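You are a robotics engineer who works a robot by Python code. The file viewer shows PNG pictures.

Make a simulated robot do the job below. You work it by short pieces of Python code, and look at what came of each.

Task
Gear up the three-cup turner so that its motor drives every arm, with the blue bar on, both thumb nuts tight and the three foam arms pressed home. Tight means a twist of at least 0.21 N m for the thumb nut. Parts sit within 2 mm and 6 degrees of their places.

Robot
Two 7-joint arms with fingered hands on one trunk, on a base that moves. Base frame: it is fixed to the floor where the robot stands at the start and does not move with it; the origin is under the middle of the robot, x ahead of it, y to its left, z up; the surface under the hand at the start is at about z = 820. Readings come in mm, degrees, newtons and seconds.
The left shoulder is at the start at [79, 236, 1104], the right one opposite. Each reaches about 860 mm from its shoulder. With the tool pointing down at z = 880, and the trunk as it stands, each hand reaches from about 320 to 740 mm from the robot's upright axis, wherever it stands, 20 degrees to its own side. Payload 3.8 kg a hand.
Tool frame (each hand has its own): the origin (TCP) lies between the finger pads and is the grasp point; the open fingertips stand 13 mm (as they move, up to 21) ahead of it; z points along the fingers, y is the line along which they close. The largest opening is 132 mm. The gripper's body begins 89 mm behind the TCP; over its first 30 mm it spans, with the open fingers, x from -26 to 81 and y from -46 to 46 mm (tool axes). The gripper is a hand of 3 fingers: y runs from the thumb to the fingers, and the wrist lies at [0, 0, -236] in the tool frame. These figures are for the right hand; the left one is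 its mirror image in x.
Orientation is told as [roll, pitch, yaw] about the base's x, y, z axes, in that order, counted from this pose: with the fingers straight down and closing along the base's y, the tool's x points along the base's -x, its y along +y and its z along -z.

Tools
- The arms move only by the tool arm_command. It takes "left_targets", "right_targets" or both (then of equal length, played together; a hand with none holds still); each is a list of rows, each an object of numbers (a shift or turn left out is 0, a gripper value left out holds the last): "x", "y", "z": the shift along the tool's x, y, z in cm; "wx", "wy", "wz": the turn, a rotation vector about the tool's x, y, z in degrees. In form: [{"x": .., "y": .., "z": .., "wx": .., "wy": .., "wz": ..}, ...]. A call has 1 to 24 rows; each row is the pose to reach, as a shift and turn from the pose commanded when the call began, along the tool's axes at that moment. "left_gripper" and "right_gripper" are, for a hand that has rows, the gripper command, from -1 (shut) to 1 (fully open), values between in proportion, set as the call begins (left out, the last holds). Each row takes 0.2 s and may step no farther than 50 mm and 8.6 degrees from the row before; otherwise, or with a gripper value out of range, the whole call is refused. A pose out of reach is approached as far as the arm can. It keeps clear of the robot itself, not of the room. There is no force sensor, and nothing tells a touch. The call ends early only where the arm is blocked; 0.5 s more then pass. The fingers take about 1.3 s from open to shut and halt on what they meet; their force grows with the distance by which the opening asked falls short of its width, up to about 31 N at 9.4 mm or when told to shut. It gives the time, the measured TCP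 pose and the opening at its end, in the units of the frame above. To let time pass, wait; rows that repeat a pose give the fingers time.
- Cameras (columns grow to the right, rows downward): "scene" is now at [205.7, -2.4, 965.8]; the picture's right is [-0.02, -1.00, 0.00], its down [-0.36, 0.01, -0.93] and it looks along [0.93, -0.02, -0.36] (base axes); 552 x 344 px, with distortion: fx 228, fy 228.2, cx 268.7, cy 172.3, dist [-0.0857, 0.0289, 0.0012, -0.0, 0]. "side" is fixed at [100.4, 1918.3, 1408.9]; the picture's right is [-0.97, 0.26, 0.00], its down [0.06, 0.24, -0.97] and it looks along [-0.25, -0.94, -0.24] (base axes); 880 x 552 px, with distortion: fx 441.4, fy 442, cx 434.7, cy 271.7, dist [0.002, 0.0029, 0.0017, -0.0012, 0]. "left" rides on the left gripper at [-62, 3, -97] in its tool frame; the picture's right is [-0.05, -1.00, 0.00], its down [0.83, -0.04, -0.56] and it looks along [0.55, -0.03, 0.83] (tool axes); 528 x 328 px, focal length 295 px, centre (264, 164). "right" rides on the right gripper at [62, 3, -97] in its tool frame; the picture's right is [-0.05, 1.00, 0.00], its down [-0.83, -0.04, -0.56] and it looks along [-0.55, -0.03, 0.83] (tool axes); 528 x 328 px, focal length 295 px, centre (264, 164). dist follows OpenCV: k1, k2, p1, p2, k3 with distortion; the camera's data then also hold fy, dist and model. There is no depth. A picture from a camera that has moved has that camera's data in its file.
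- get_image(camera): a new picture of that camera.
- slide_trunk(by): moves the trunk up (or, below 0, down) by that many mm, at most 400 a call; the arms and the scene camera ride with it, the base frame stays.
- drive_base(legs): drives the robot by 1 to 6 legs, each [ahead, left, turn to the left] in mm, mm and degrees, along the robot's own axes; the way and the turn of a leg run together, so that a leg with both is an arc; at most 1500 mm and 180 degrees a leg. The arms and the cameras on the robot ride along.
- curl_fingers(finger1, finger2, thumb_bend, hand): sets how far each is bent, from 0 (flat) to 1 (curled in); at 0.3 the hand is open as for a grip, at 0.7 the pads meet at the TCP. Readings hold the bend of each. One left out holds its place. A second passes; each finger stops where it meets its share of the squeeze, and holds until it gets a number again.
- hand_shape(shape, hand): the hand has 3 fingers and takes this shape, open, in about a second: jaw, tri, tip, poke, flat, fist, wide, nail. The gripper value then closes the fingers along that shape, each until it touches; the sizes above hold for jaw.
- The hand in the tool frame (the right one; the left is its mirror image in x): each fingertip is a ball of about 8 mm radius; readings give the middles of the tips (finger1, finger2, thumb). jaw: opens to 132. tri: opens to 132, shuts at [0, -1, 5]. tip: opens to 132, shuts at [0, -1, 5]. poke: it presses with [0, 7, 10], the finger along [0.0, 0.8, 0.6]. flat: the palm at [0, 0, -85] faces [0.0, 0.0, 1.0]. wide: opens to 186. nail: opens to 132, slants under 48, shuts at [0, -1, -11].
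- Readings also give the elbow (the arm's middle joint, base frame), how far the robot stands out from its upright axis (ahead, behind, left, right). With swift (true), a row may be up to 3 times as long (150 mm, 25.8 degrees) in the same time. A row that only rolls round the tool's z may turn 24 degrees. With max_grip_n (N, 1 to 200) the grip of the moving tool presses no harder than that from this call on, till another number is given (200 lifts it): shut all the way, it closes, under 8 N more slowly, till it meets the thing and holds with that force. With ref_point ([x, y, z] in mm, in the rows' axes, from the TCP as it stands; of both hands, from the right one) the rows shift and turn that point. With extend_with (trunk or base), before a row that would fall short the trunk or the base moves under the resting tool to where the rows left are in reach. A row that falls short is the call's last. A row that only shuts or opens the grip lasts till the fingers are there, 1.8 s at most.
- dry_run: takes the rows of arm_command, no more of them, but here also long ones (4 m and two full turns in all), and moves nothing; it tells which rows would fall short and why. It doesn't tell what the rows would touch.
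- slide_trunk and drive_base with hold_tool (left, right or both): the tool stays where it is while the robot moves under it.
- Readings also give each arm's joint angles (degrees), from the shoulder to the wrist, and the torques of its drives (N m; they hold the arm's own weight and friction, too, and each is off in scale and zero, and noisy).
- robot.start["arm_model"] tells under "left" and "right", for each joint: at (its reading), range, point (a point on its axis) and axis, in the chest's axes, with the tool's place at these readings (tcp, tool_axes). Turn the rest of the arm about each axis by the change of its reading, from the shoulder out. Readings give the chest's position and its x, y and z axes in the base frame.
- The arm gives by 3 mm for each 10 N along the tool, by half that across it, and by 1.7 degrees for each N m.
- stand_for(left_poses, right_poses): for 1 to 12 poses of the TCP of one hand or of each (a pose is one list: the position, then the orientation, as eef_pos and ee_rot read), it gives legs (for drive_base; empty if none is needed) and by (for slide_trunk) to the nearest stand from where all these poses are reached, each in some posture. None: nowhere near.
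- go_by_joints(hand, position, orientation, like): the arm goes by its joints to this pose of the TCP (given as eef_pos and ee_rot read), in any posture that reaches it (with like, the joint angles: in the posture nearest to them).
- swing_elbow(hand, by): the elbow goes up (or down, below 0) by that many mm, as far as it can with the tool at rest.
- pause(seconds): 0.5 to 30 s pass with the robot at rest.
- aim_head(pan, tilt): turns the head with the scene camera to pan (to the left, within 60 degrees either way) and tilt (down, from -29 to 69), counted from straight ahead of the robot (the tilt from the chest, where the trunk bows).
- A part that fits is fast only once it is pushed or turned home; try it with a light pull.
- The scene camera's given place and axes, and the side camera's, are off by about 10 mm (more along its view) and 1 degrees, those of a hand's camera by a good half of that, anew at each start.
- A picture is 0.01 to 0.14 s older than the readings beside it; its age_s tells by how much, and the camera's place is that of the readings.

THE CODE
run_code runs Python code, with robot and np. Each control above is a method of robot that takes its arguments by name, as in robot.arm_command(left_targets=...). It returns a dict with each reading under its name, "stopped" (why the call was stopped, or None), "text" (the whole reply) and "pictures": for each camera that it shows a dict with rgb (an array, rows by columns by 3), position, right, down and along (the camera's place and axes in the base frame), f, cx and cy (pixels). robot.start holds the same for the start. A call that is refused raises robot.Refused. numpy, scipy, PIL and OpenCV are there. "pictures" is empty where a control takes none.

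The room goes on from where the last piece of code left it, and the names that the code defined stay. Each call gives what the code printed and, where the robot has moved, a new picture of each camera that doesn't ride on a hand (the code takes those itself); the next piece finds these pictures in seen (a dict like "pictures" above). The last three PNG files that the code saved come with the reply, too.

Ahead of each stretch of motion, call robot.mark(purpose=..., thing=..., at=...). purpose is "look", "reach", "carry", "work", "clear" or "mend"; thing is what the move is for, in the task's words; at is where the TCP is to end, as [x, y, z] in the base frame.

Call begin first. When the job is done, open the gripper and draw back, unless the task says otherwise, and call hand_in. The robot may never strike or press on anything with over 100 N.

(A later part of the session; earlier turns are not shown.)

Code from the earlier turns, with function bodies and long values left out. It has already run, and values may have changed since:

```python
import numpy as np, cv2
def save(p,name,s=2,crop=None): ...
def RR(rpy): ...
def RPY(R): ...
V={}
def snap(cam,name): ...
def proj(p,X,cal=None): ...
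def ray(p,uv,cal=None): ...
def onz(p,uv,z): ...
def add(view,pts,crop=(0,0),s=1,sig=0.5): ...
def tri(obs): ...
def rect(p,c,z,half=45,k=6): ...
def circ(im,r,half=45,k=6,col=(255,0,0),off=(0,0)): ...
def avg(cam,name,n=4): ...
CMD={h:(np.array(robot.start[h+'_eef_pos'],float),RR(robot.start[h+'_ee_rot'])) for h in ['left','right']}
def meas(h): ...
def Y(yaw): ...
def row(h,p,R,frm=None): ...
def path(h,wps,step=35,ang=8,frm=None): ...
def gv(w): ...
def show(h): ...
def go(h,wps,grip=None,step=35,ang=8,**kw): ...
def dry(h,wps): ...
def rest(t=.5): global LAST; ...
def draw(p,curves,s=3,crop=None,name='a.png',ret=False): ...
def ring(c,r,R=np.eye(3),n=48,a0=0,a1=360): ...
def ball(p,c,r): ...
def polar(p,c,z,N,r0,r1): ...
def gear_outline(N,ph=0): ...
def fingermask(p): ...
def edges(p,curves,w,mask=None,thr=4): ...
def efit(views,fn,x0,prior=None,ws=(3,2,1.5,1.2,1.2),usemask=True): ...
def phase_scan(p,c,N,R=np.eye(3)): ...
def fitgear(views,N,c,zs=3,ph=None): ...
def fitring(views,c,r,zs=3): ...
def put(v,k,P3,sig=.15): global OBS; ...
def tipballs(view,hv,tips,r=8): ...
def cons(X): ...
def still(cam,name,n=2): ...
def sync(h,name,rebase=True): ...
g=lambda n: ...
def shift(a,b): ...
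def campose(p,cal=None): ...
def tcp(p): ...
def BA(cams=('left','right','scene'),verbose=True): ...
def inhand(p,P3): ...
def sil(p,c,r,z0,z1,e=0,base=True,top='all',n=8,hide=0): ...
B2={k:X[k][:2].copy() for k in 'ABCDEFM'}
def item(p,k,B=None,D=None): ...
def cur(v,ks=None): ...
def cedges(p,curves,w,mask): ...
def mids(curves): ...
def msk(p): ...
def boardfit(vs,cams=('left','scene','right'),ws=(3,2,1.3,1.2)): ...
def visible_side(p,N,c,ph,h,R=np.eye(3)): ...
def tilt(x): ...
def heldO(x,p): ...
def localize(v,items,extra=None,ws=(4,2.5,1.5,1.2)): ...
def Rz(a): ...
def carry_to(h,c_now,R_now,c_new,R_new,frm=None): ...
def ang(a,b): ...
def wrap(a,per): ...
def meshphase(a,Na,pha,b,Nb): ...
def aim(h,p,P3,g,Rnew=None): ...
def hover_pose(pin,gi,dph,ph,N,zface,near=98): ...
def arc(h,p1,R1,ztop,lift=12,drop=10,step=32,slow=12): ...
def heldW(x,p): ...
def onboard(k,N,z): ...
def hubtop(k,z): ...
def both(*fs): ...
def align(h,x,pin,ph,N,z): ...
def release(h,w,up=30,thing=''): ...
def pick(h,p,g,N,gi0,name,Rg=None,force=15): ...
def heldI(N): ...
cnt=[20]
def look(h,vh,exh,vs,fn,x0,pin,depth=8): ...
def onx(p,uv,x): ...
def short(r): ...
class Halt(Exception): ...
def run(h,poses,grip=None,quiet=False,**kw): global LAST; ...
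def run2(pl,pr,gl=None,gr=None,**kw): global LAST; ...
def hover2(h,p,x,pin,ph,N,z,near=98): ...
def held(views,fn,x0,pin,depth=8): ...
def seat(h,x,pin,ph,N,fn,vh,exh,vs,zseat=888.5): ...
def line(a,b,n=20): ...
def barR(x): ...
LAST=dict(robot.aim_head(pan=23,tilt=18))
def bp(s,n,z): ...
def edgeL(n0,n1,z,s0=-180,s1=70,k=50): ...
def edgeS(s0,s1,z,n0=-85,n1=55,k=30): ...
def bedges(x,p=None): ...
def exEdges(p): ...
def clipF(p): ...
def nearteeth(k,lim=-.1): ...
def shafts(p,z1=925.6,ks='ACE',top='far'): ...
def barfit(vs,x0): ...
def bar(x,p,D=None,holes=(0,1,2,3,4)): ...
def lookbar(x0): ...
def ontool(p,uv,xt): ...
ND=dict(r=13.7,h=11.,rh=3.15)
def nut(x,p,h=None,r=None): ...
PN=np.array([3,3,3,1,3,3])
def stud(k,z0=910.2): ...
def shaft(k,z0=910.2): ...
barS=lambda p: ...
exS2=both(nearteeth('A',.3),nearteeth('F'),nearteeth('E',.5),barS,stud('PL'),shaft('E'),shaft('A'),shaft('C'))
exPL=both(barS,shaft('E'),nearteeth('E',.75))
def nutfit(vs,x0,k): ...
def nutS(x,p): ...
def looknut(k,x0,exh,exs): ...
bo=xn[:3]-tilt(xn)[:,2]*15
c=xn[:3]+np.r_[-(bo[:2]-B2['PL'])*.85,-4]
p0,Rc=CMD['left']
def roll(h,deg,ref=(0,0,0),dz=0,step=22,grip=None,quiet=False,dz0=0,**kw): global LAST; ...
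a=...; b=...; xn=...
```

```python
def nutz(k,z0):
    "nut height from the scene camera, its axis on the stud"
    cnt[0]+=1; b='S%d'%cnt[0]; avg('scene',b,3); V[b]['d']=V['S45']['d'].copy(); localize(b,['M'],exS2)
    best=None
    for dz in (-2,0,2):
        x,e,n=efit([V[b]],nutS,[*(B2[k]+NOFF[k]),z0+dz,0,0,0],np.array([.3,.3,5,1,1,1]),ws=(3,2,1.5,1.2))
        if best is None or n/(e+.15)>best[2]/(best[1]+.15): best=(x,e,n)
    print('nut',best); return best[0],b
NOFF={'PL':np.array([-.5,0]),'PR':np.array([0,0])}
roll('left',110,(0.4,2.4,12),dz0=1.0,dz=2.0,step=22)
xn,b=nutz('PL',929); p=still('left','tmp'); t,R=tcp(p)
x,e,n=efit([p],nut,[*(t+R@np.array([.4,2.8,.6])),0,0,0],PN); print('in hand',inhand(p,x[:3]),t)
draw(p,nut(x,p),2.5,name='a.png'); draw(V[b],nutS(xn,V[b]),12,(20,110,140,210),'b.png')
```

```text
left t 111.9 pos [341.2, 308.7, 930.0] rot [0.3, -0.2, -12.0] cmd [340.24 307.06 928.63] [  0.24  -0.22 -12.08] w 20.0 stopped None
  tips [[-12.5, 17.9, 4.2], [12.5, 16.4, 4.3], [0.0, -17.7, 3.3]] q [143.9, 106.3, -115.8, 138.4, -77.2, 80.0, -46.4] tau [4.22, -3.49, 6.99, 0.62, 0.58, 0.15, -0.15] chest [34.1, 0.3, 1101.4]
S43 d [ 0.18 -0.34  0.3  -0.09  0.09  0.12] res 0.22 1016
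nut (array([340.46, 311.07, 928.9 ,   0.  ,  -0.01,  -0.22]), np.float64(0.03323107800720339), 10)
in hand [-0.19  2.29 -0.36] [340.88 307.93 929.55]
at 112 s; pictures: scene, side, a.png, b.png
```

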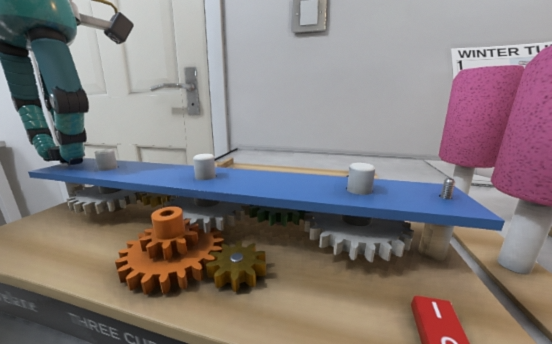

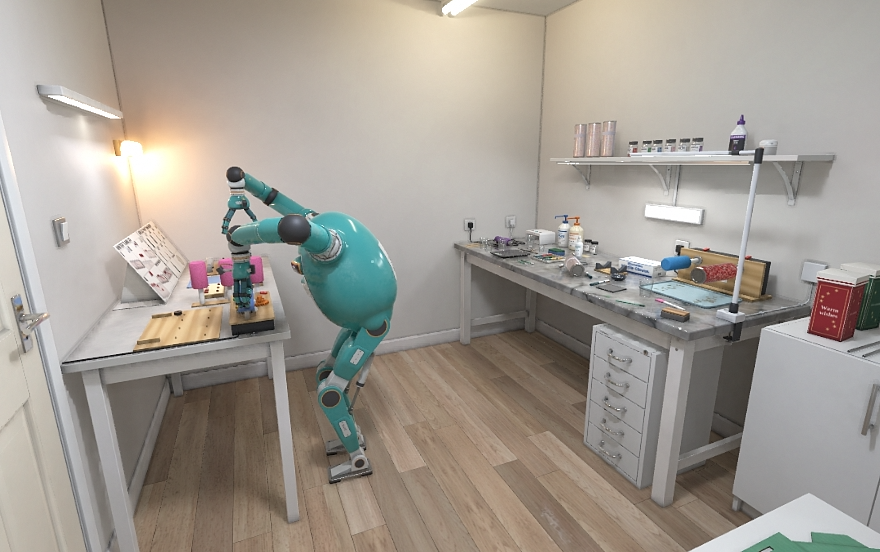

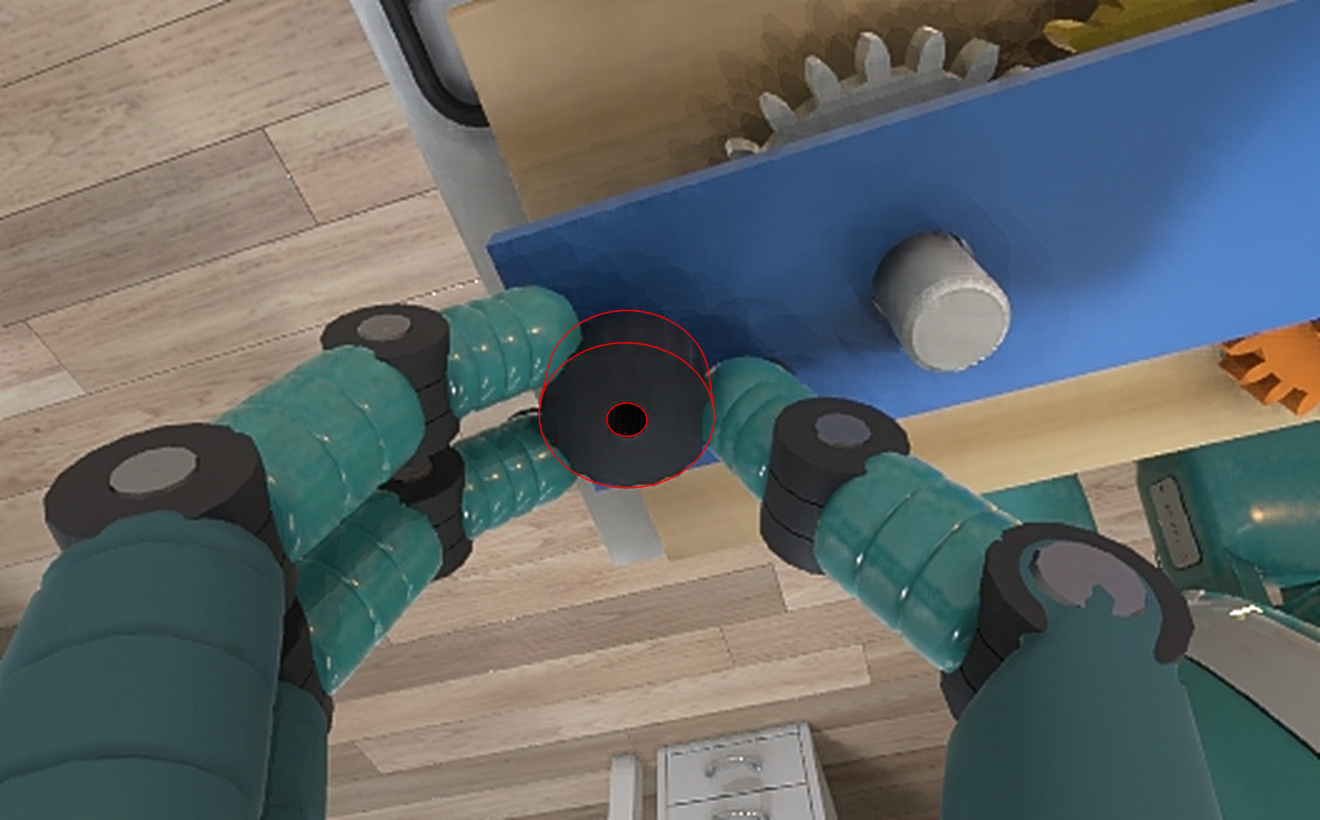

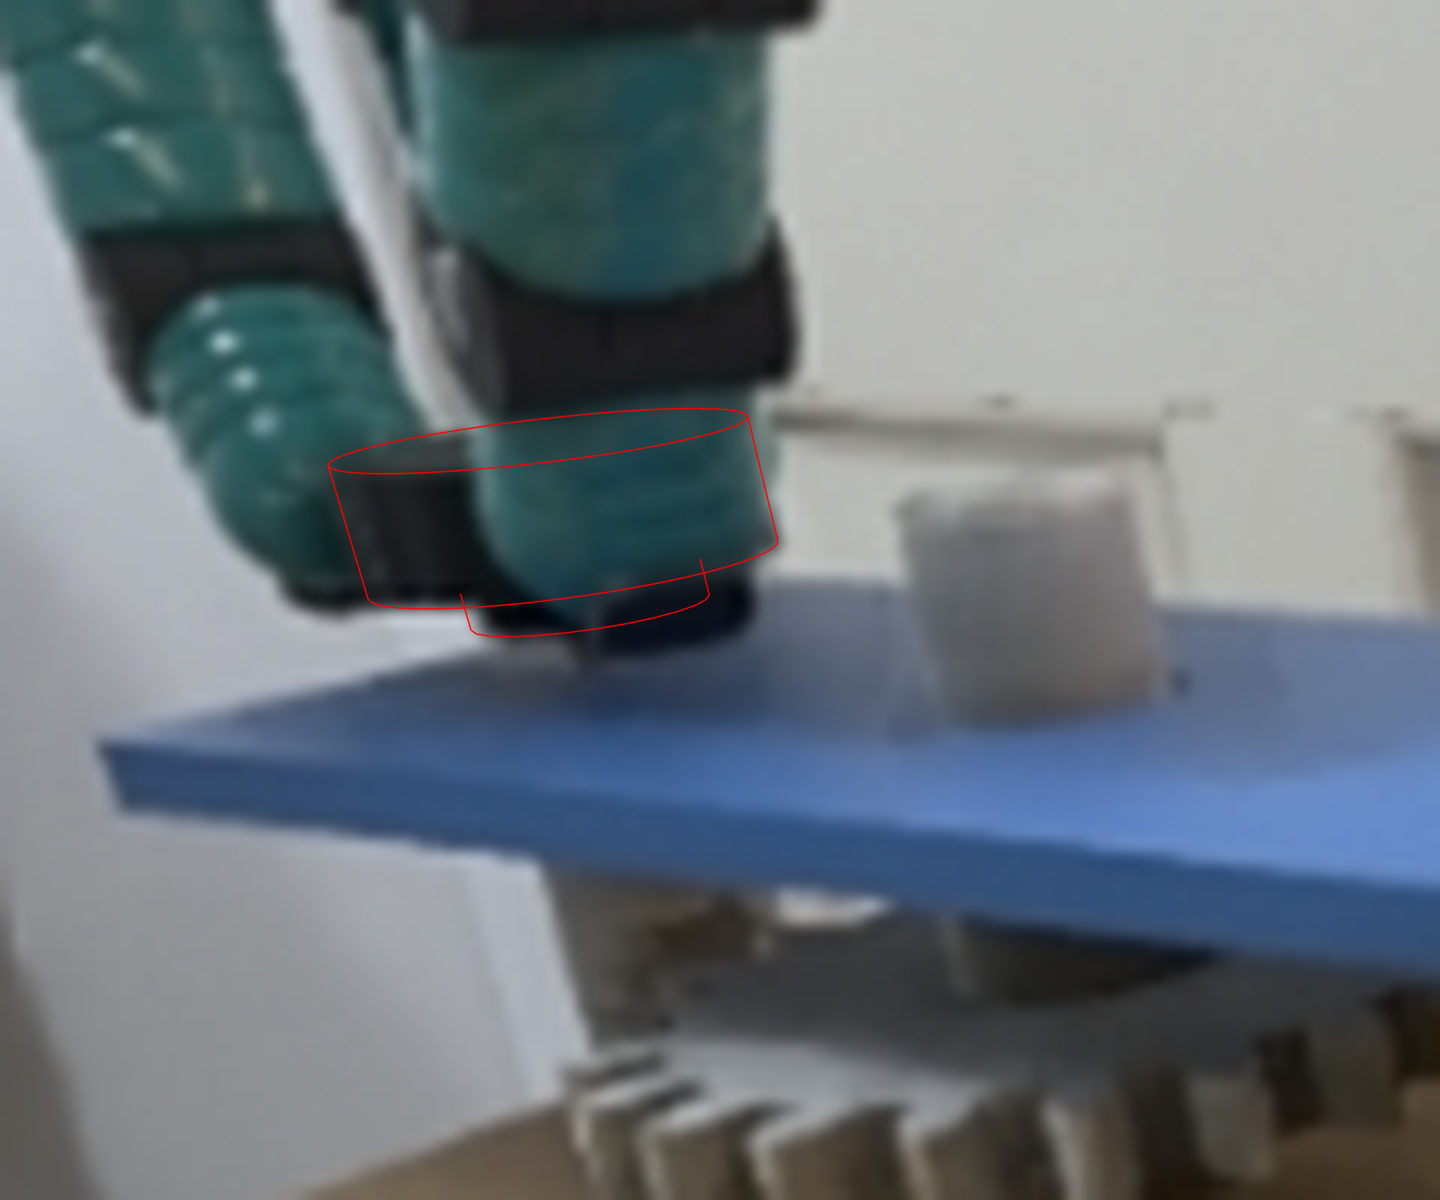

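```python
def state(k,z0,pic=True):
    xn,b=nutz(k,z0); p=still('left','tmp'); t,R=tcp(p)
    x,e,n=efit([p],nut,[*(t+R@np.array([.2,2.3,0])),0,0,0],PN,ws=(5,4,3,2,1.5,1.2)); print('in hand',inhand(p,x[:3]),'tilt',x[4:],'tcp',t)
    if pic:
        draw(p,nut(x,p),2.5,name='a.png'); draw(V[b],nutS(xn,V[b]),12,(20,110,140,210) if k=='PL' else (385,120,505,220),'b.png')
    return xn
roll('left',117,(0.2,2.3,12),dz0=.5,dz=2.0,step=22)
xn=state('PL',927.5)
```

```text
left t 113.4 pos [338.6, 311.5, 929.4] rot [0.1, -0.1, -129.2] cmd [338.62 310.66 926.14] [   0.09    0.32 -129.08] w 20.1 stopped None
  tips [[-12.4, 17.1, 5.8], [12.0, 17.9, 4.1], [0.0, -17.7, 3.3]] q [133.6, 107.4, -104.9, 138.5, -76.6, 80.8, -164.3] tau [3.58, -1.93, 6.13, 0.4, -0.01, 0.32, -0.19] chest [34.0, 0.1, 1101.4]
S44 d [ 0.14 -0.33  0.33 -0.09  0.07  0.12] res 0.23 1008
nut (array([341.28, 311.08, 928.29,  -0.  ,   0.31,   0.44]), np.float64(0.1533130178946062), 42)
in hand [ 0.43  2.24 -0.08] tilt [-0.09 -0.95] tcp [338.97 310.76 930.15]
at 113 s; pictures: scene, side, a.png, b.png
```

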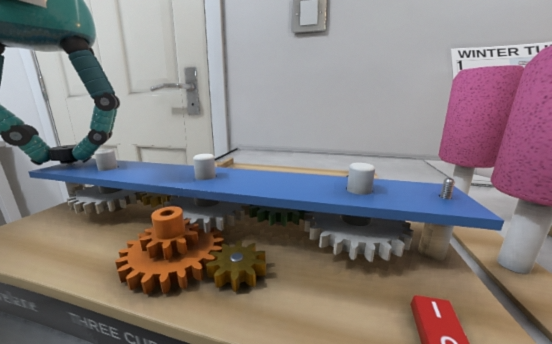

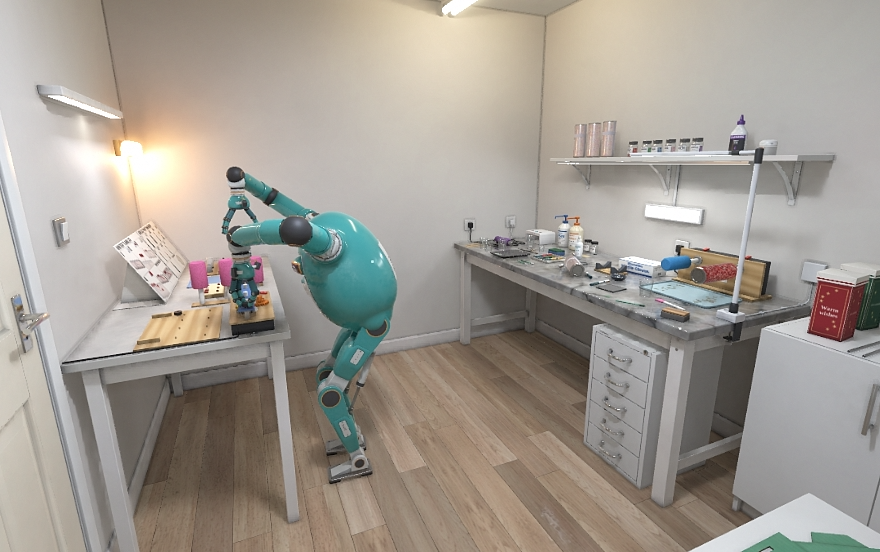

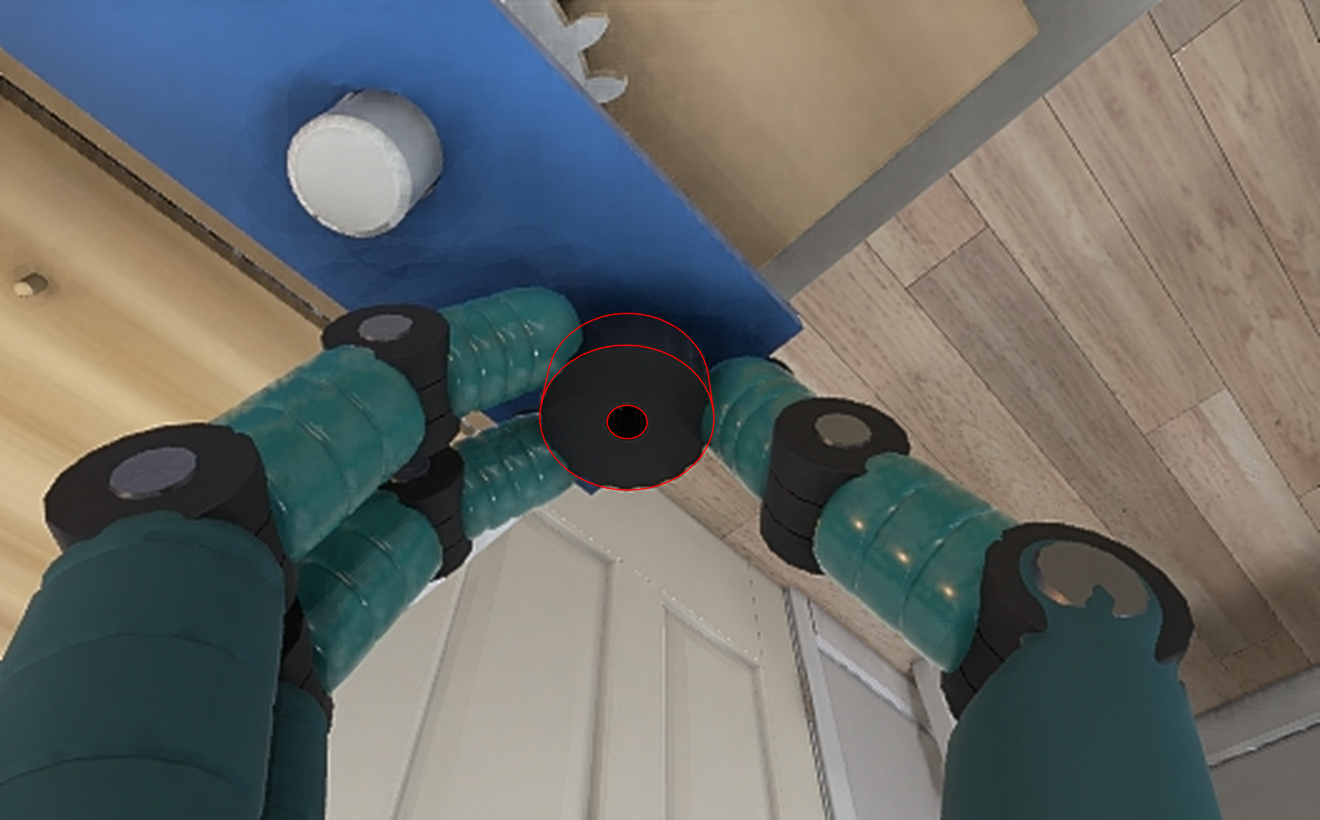

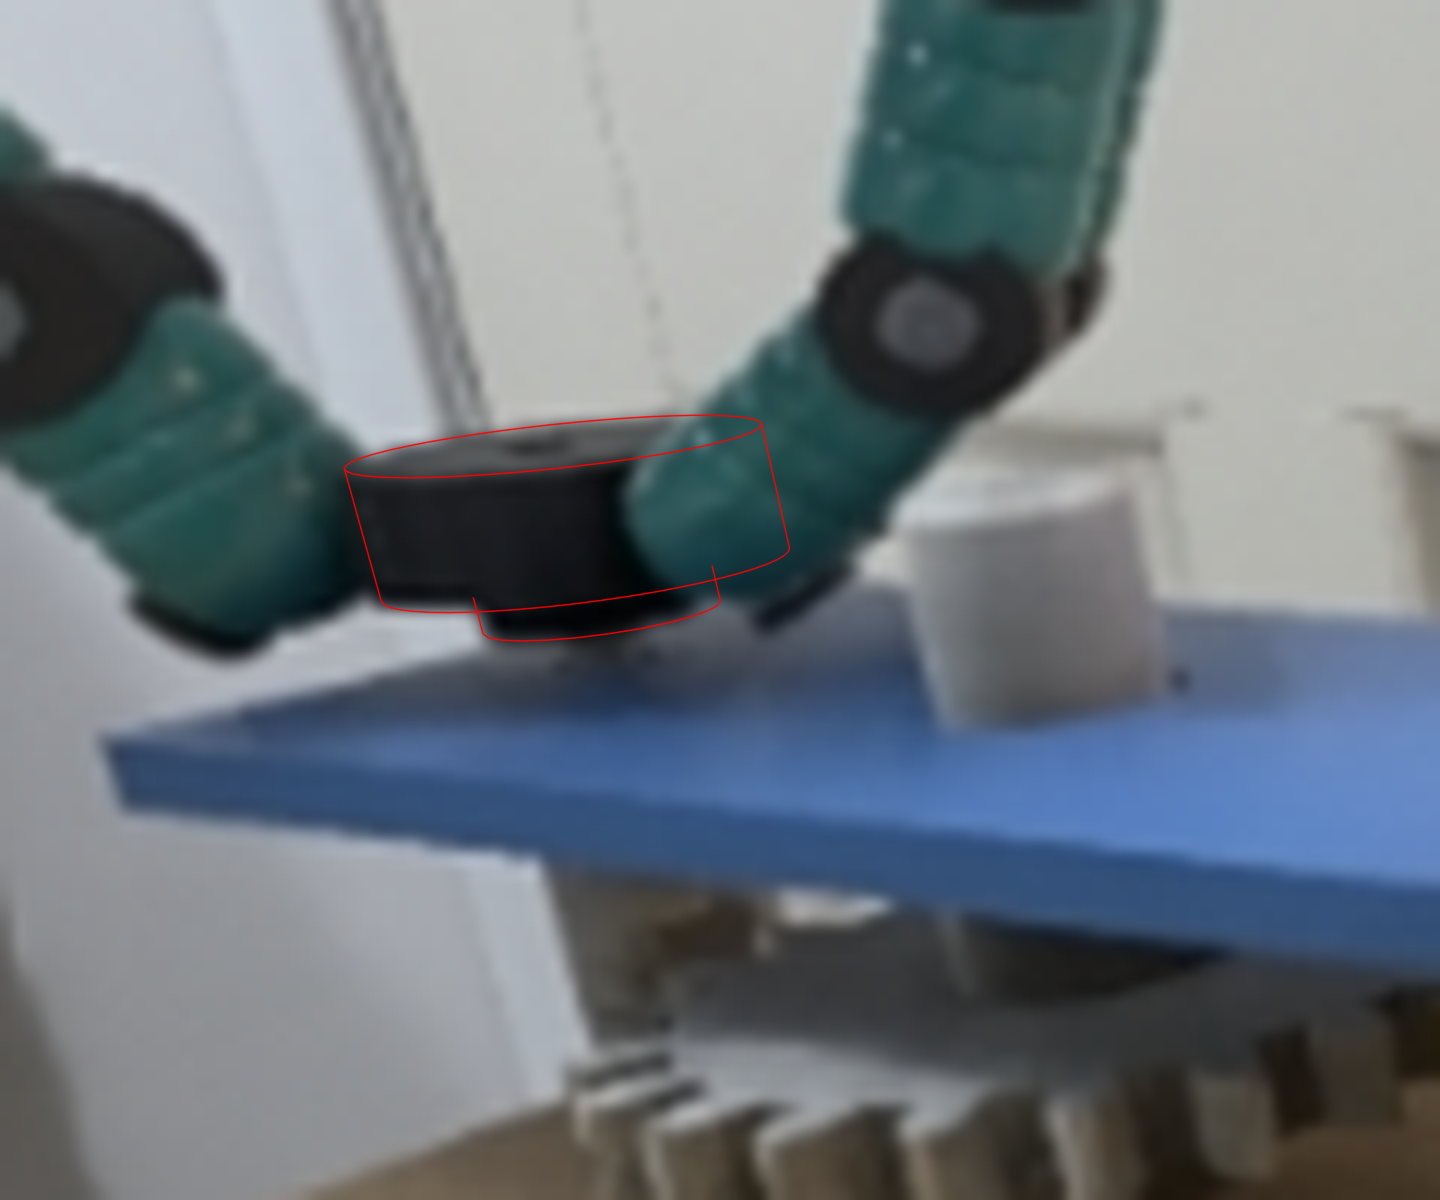

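```python
REF=(0.3,2.2,12)
def rewind(h,deg,up,w=33,force=14,down=0):
    global LAST
    p0,Rc=CMD[h]; ref=np.array(REF,float); n=int(np.ceil(deg/23.5))
    rows=[dict(z=-up/20),dict(z=-up/10)]+[dict(wz=-deg*i/n,z=(-up+down*i/n)/10) for i in range(1,n+1)]
    r=robot.arm_command(**{h+'_targets':rows,h+'_gripper':gv(w)},ref_point=list(REF)); LAST=dict(r)
    Rn=Rc@Rz(-deg); CMD[h]=(p0+Rc@(ref+[0,0,down-up])-Rn@ref,Rn)
    show(h)
    if short(r): CMD[h]=meas(h); raise Halt()
def nut_in_hand():
    p=still('left','tmp'); t,R=tcp(p)
    x,e,n=efit([p],nut,[*(t+R@np.array([.2,2.3,0])),0,0,0],np.array([3,3,3,1,.3,.3]),ws=(7,5,4,3,2,1.5,1.2)); g=inhand(p,x[:3]); print('nut in hand',g,round(e,2),n); return g,p,x
rewind('left',326,2.0)
g,p,x=nut_in_hand(); draw(p,nut(x,p),2.5,name='c.png')
assert np.linalg.norm(g-[.3,2.2,0])<2.5
run('left',[CMD['left']],grip=-1,max_grip_n=14)
roll('left',163,REF,dz0=.5,dz=.7,step=23.5)
xn=state('PL',927.6)
```

```text
left t 117.1 pos [339.2, 312.0, 928.8] rot [-0.3, 0.3, -163.0] cmd [339.58 311.52 928.14] [  -0.1     0.31 -163.08] w 32.1 stopped None
  tips [[-11.3, 24.1, 5.0], [12.2, 24.0, 5.7], [-0.3, -24.9, 4.1]] q [117.6, 107.0, -88.5, 138.5, -76.4, 81.4, 162.5] tau [5.36, 1.25, 7.12, -0.38, -0.11, 0.1, -0.08] chest [33.1, -0.8, 1103.1]
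nut in hand [ 0.53  2.35 -0.4 ] 0.31 103
left t 118.2 pos [339.5, 311.8, 928.5] rot [-0.2, 0.2, -163.2] cmd [339.58 311.52 928.14] [  -0.1     0.31 -163.08] w 19.9 stopped None
  tips [[-12.6, 17.6, 5.5], [11.5, 17.6, 5.0], [0.5, -18.3, 3.7]] q [117.6, 106.9, -88.6, 138.5, -76.4, 81.3, 162.2] tau [4.8, 0.72, 7.17, -0.45, -0.26, 0.28, -0.06] chest [33.2, -0.9, 1103.1]
left t 120.1 pos [342.6, 310.0, 927.4] rot [0.0, 0.1, 33.7] cmd [341.99 307.84 926.94] [ 0.01 -0.33 33.92] w 19.9 stopped None
  tips [[-11.9, 17.3, 5.4], [11.5, 17.6, 5.0], [0.5, -18.3, 3.7]] q [116.0, 106.0, -87.0, 137.8, -76.1, 81.2, -0.6] tau [5.05, 1.02, 7.35, -0.66, -0.2, 0.11, -0.14] chest [33.1, -0.8, 1103.1]
Traceback (most recent call last):
  File "code72", line 19, in <module>
    xn=state('PL',927.6)
  File "code71", line 3, in state
    xn,b=nutz(k,z0); p=still('left','tmp'); t,R=tcp(p)
         ~~~~^^^^^^
  File "code70", line 4, in nutz
    cnt[0]+=1; b='S%d'%cnt[0]; avg('scene',b,3); V[b]['d']=V['S45']['d'].copy(); localize(b,['M'],exS2)
                                                           ~~~~~~~~^^^^^
KeyError: 'd'
at 120 s; pictures: scene, side, c.png
```

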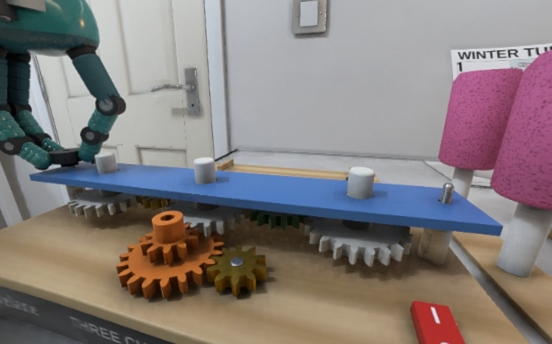

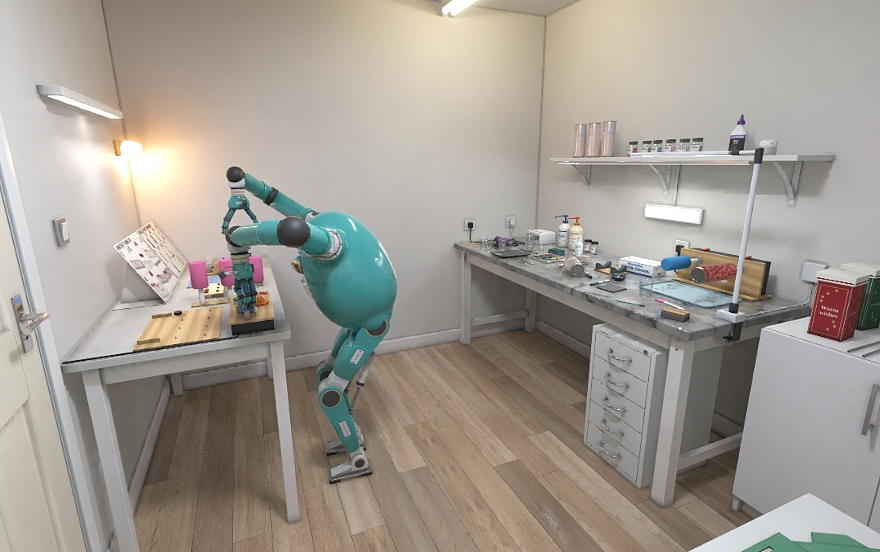

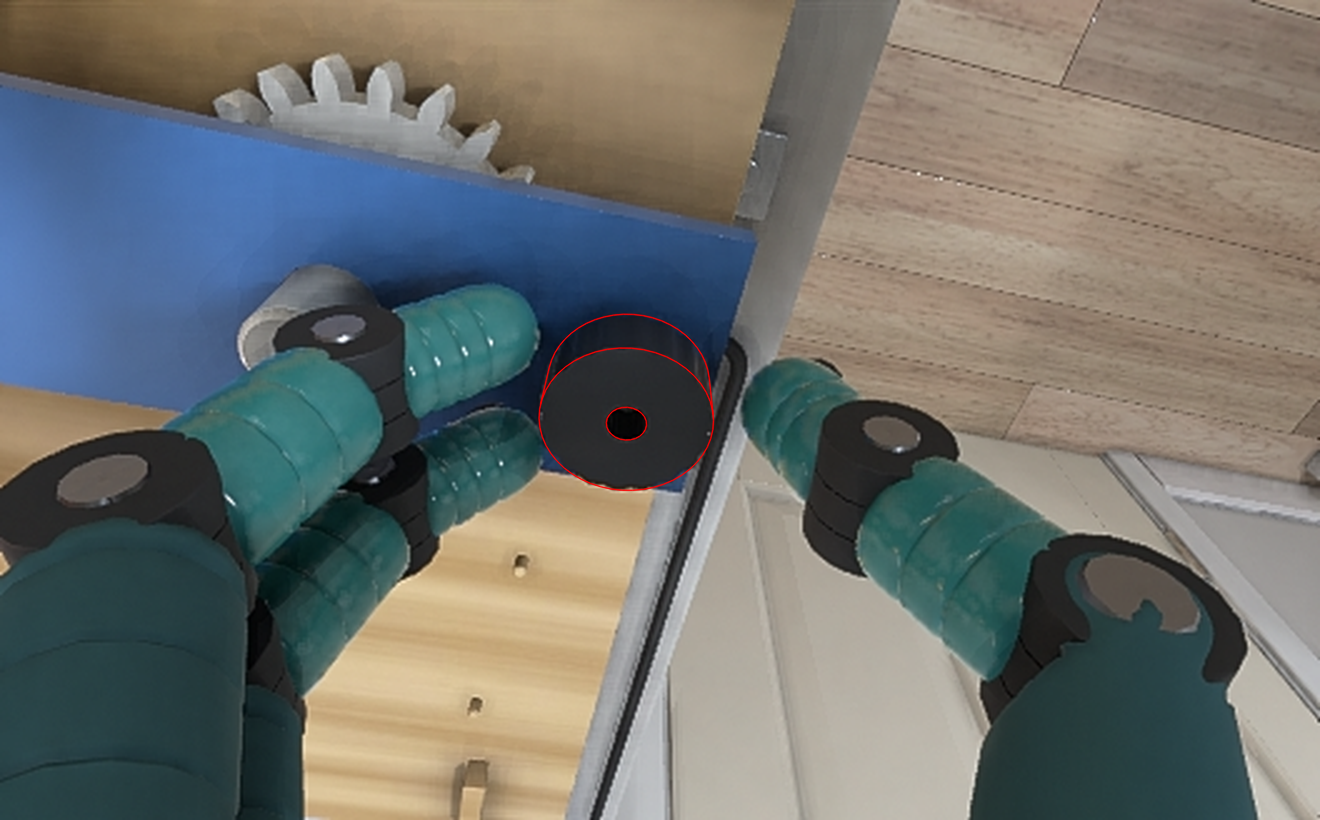

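```python
cnt[0]=100; SD=V['S44']['d'].copy()
def nutz(k,z0):
    cnt[0]+=1; b='S%d'%cnt[0]; avg('scene',b,3); V[b]['d']=SD.copy(); localize(b,['M'],exS2)
    best=None
    for dz in (-1.5,0,1.5):
        x,e,n=efit([V[b]],nutS,[*(B2[k]+NOFF[k]),z0+dz,0,0,0],np.array([.3,.3,5,1,1,1]),ws=(3,2,1.5,1.2))
        if best is None or n/(e+.15)>best[2]/(best[1]+.15): best=(x,e,n)
    print('nut',best); return best[0],b
NOFF['PL']=np.array([0.,0])
xn=state('PL',927.6,False)
if abs(LAST['left_joint torques'][6])<.25:
    roll('left',163,REF,dz=.7,step=23.5)
xn=state('PL',927)
```

```text
S101 d [ 0.05 -0.41  0.25 -0.07  0.04  0.13] res 0.22 1001
nut (array([341.03, 311.1 , 927.9 ,   0.  ,  -0.03,  -0.07]), np.float64(0.12988256655006464), 39)
in hand [ 0.53  2.18 -0.95] tilt [0.85 0.01] tcp [342.6  308.86 928.44]
left t 122.0 pos [338.8, 311.0, 928.2] rot [0.0, 0.2, -129.4] cmd [338.62 310.66 926.24] [   0.09    0.32 -129.08] w 19.4 stopped None
  tips [[-11.9, 17.3, 5.4], [12.0, 17.6, 5.9], [0.5, -18.3, 3.7]] q [105.1, 107.0, -75.3, 138.6, -75.8, 81.6, -163.8] tau [4.49, 3.87, 6.72, -0.15, -0.07, 0.54, -0.09] chest [33.1, -1.1, 1103.0]
S102 d [ 0.11 -0.35  0.22 -0.07  0.03  0.11] res 0.22 986
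nut (array([341.24, 311.06, 927.4 ,   0.  ,   0.42,   0.46]), np.float64(0.1688543830751006), 39)
in hand [ 0.55  2.17 -0.47] tilt [-0.57 -0.16] tcp [337.9  310.25 927.8 ]
at 122 s; pictures: scene, side, a.png, b.png
```

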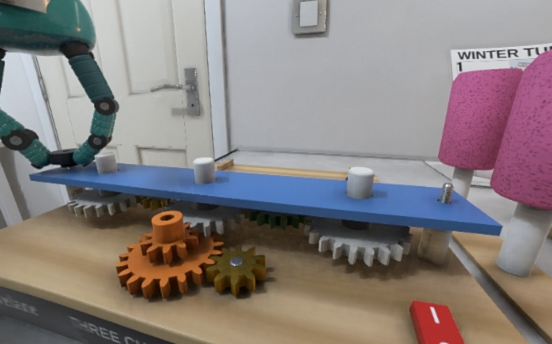

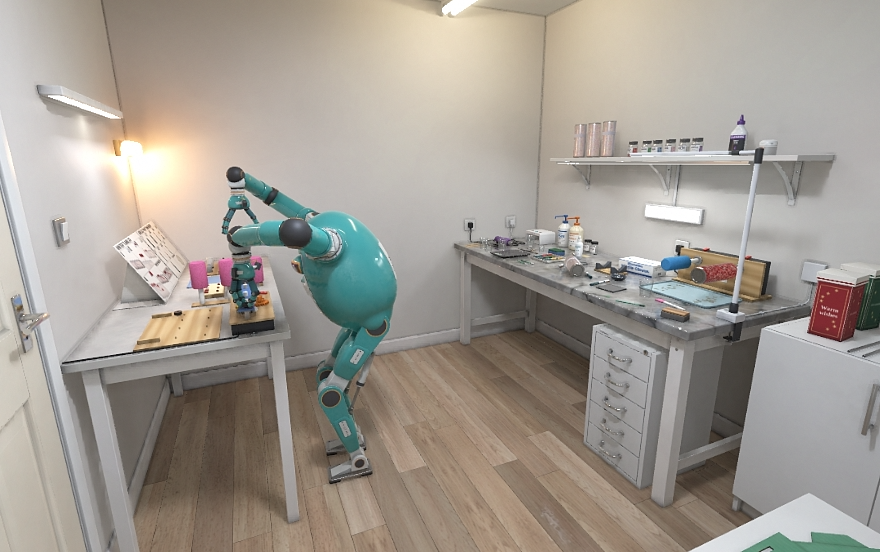

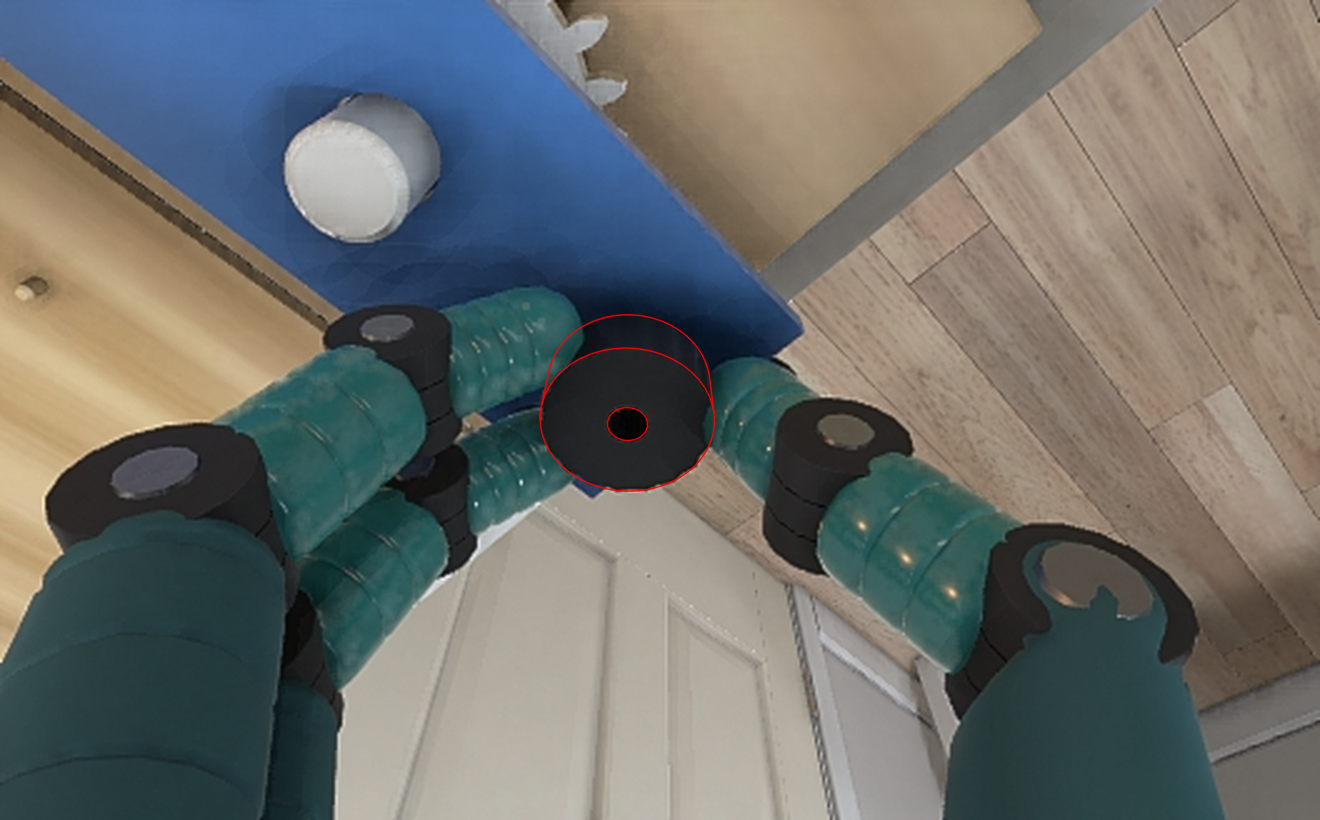

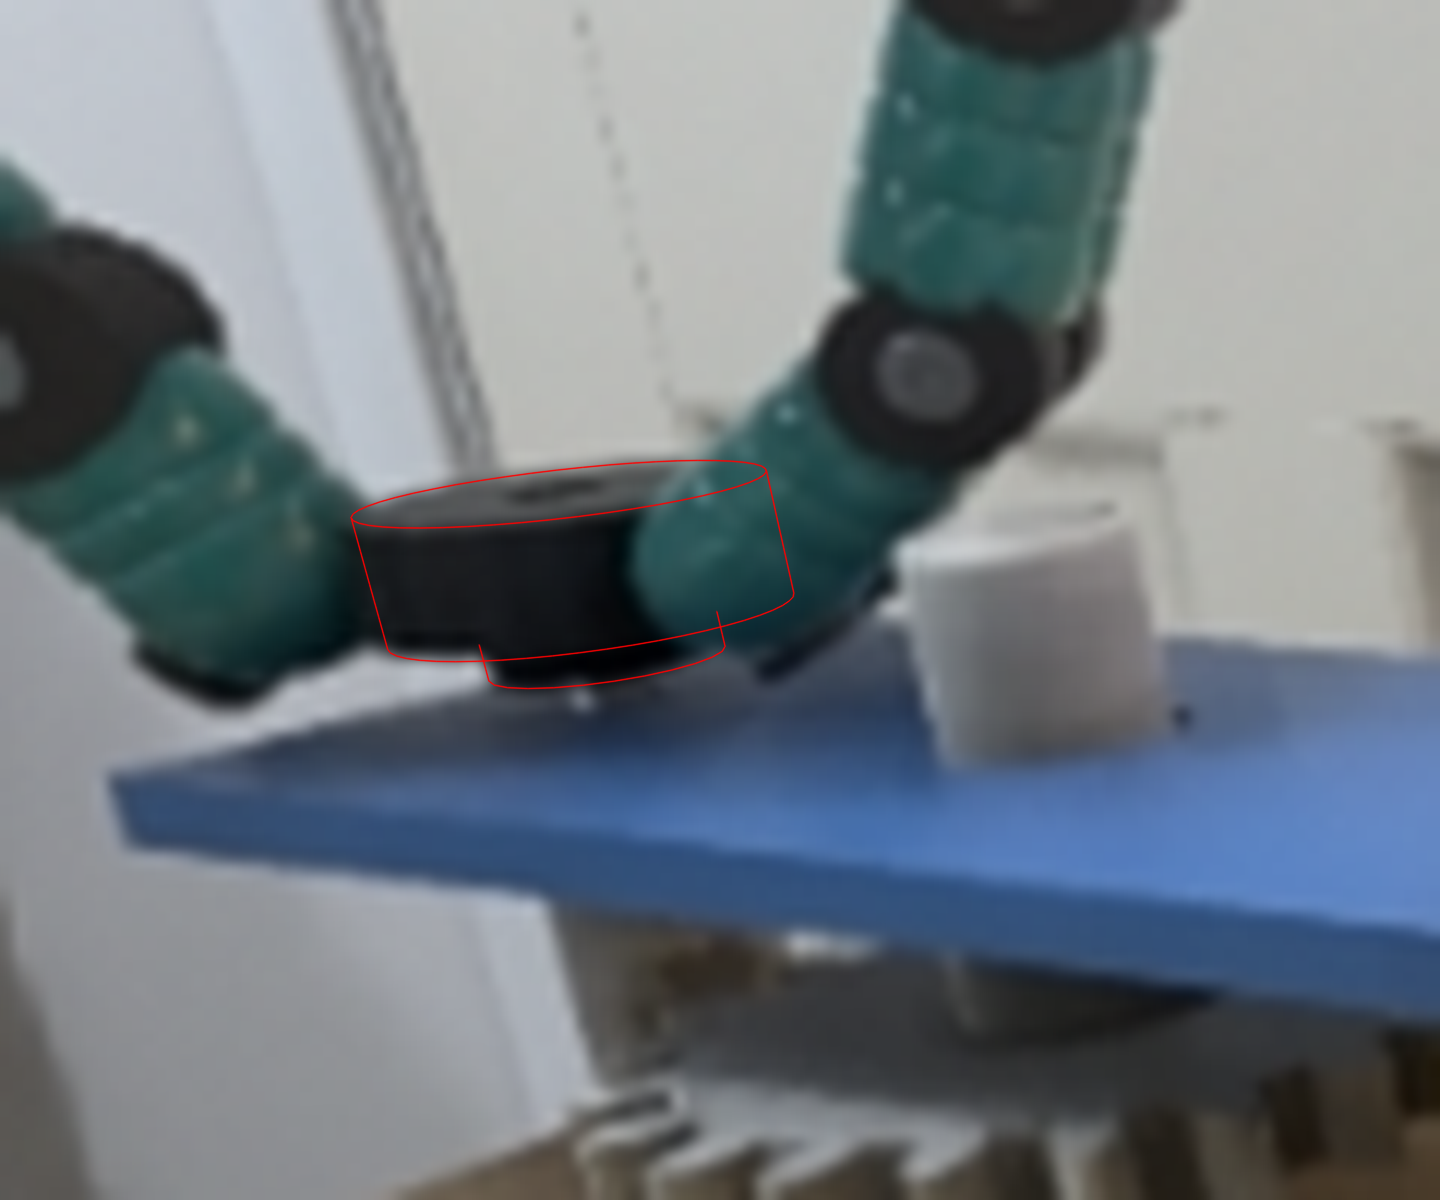

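```python
for i in range(2):
    rewind('left',326,.9)
    g,p,x=nut_in_hand(); assert np.linalg.norm(g-[.3,2.2,0])<2.5
    run('left',[CMD['left']],grip=-1,max_grip_n=14,quiet=True)
    roll('left',326,REF,dz0=.5,dz=.95,step=23.5)
    xn=state('PL',xn[2]-.9)
    if abs(LAST['left_joint torques'][6])>.25: break
```

```text
left t 126.6 pos [339.0, 313.0, 927.2] rot [-0.1, 0.1, -163.1] cmd [339.59 311.52 927.14] [  -0.1     0.31 -163.08] w 33.6 stopped None
  tips [[-12.3, 25.0, 4.3], [11.8, 25.0, 5.4], [-0.6, -24.6, 3.5]] q [96.9, 106.7, -66.7, 138.0, -75.3, 82.3, 162.2] tau [5.35, 4.57, 6.77, -0.21, -0.13, 0.08, -0.02] chest [33.3, -0.1, 1104.5]
nut in hand [ 0.34  2.61 -0.48] 0.4 110
left t 131.2 pos [337.9, 310.5, 927.0] rot [0.1, 0.2, -129.4] cmd [338.62 310.66 925.69] [   0.09    0.32 -129.08] w 20.9 stopped None
  tips [[-12.3, 17.0, 4.6], [11.7, 19.0, 5.3], [0.0, -18.6, 2.8]] q [88.5, 106.5, -57.5, 138.4, -75.2, 82.6, -163.4] tau [4.95, 5.93, 6.95, -0.26, -0.3, 0.68, -0.08] chest [32.7, -0.3, 1104.4]
S103 d [ 0.1  -0.32  0.22 -0.08  0.04  0.11] res 0.23 990
nut (array([341.28, 311.06, 926.5 ,  -0.  ,   0.25,   0.55]), np.float64(0.13738541950725885), 38)
in hand [ 1.05  2.67 -0.29] tilt [-0.61 -0.21] tcp [339.13 310.7  927.52]
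left t 135.7 pos [339.6, 312.7, 927.4] rot [-0.2, 0.1, -162.9] cmd [339.59 311.52 926.59] [  -0.1     0.31 -163.08] w 33.2 stopped None
  tips [[-12.5, 24.3, 4.1], [12.1, 24.2, 5.0], [-0.5, -24.9, 3.9]] q [92.6, 106.4, -61.9, 138.0, -75.2, 82.8, 162.7] tau [5.17, 4.94, 7.23, -0.06, -0.06, 0.05, -0.08] chest [32.8, -0.1, 1104.7]
nut in hand [-0.03  2.56 -0.79] 0.3 103
left t 140.1 pos [338.6, 311.4, 925.4] rot [0.1, 0.1, -129.0] cmd [338.63 310.66 925.14] [   0.09    0.32 -129.08] w 20.5 stopped None
  tips [[-10.9, 16.8, 4.8], [11.6, 17.7, 5.2], [-0.1, -18.4, 4.0]] q [93.6, 106.9, -62.8, 138.4, -75.2, 82.3, -163.3] tau [5.01, 4.53, 6.41, -0.2, 0.16, 0.54, -0.1] chest [32.1, 0.1, 1102.9]
S104 d [ 0.12 -0.26  0.25 -0.1   0.05  0.09] res 0.24 997
nut (array([341.03, 311.05, 925.48,  -0.  ,   0.32,   0.76]), np.float64(0.1728979293096385), 40)
in hand [ 0.62  2.49 -0.22] tilt [-1.41 -0.51] tcp [337.46 310.18 926.59]
at 140 s; pictures: scene, side, a.png, b.png
```

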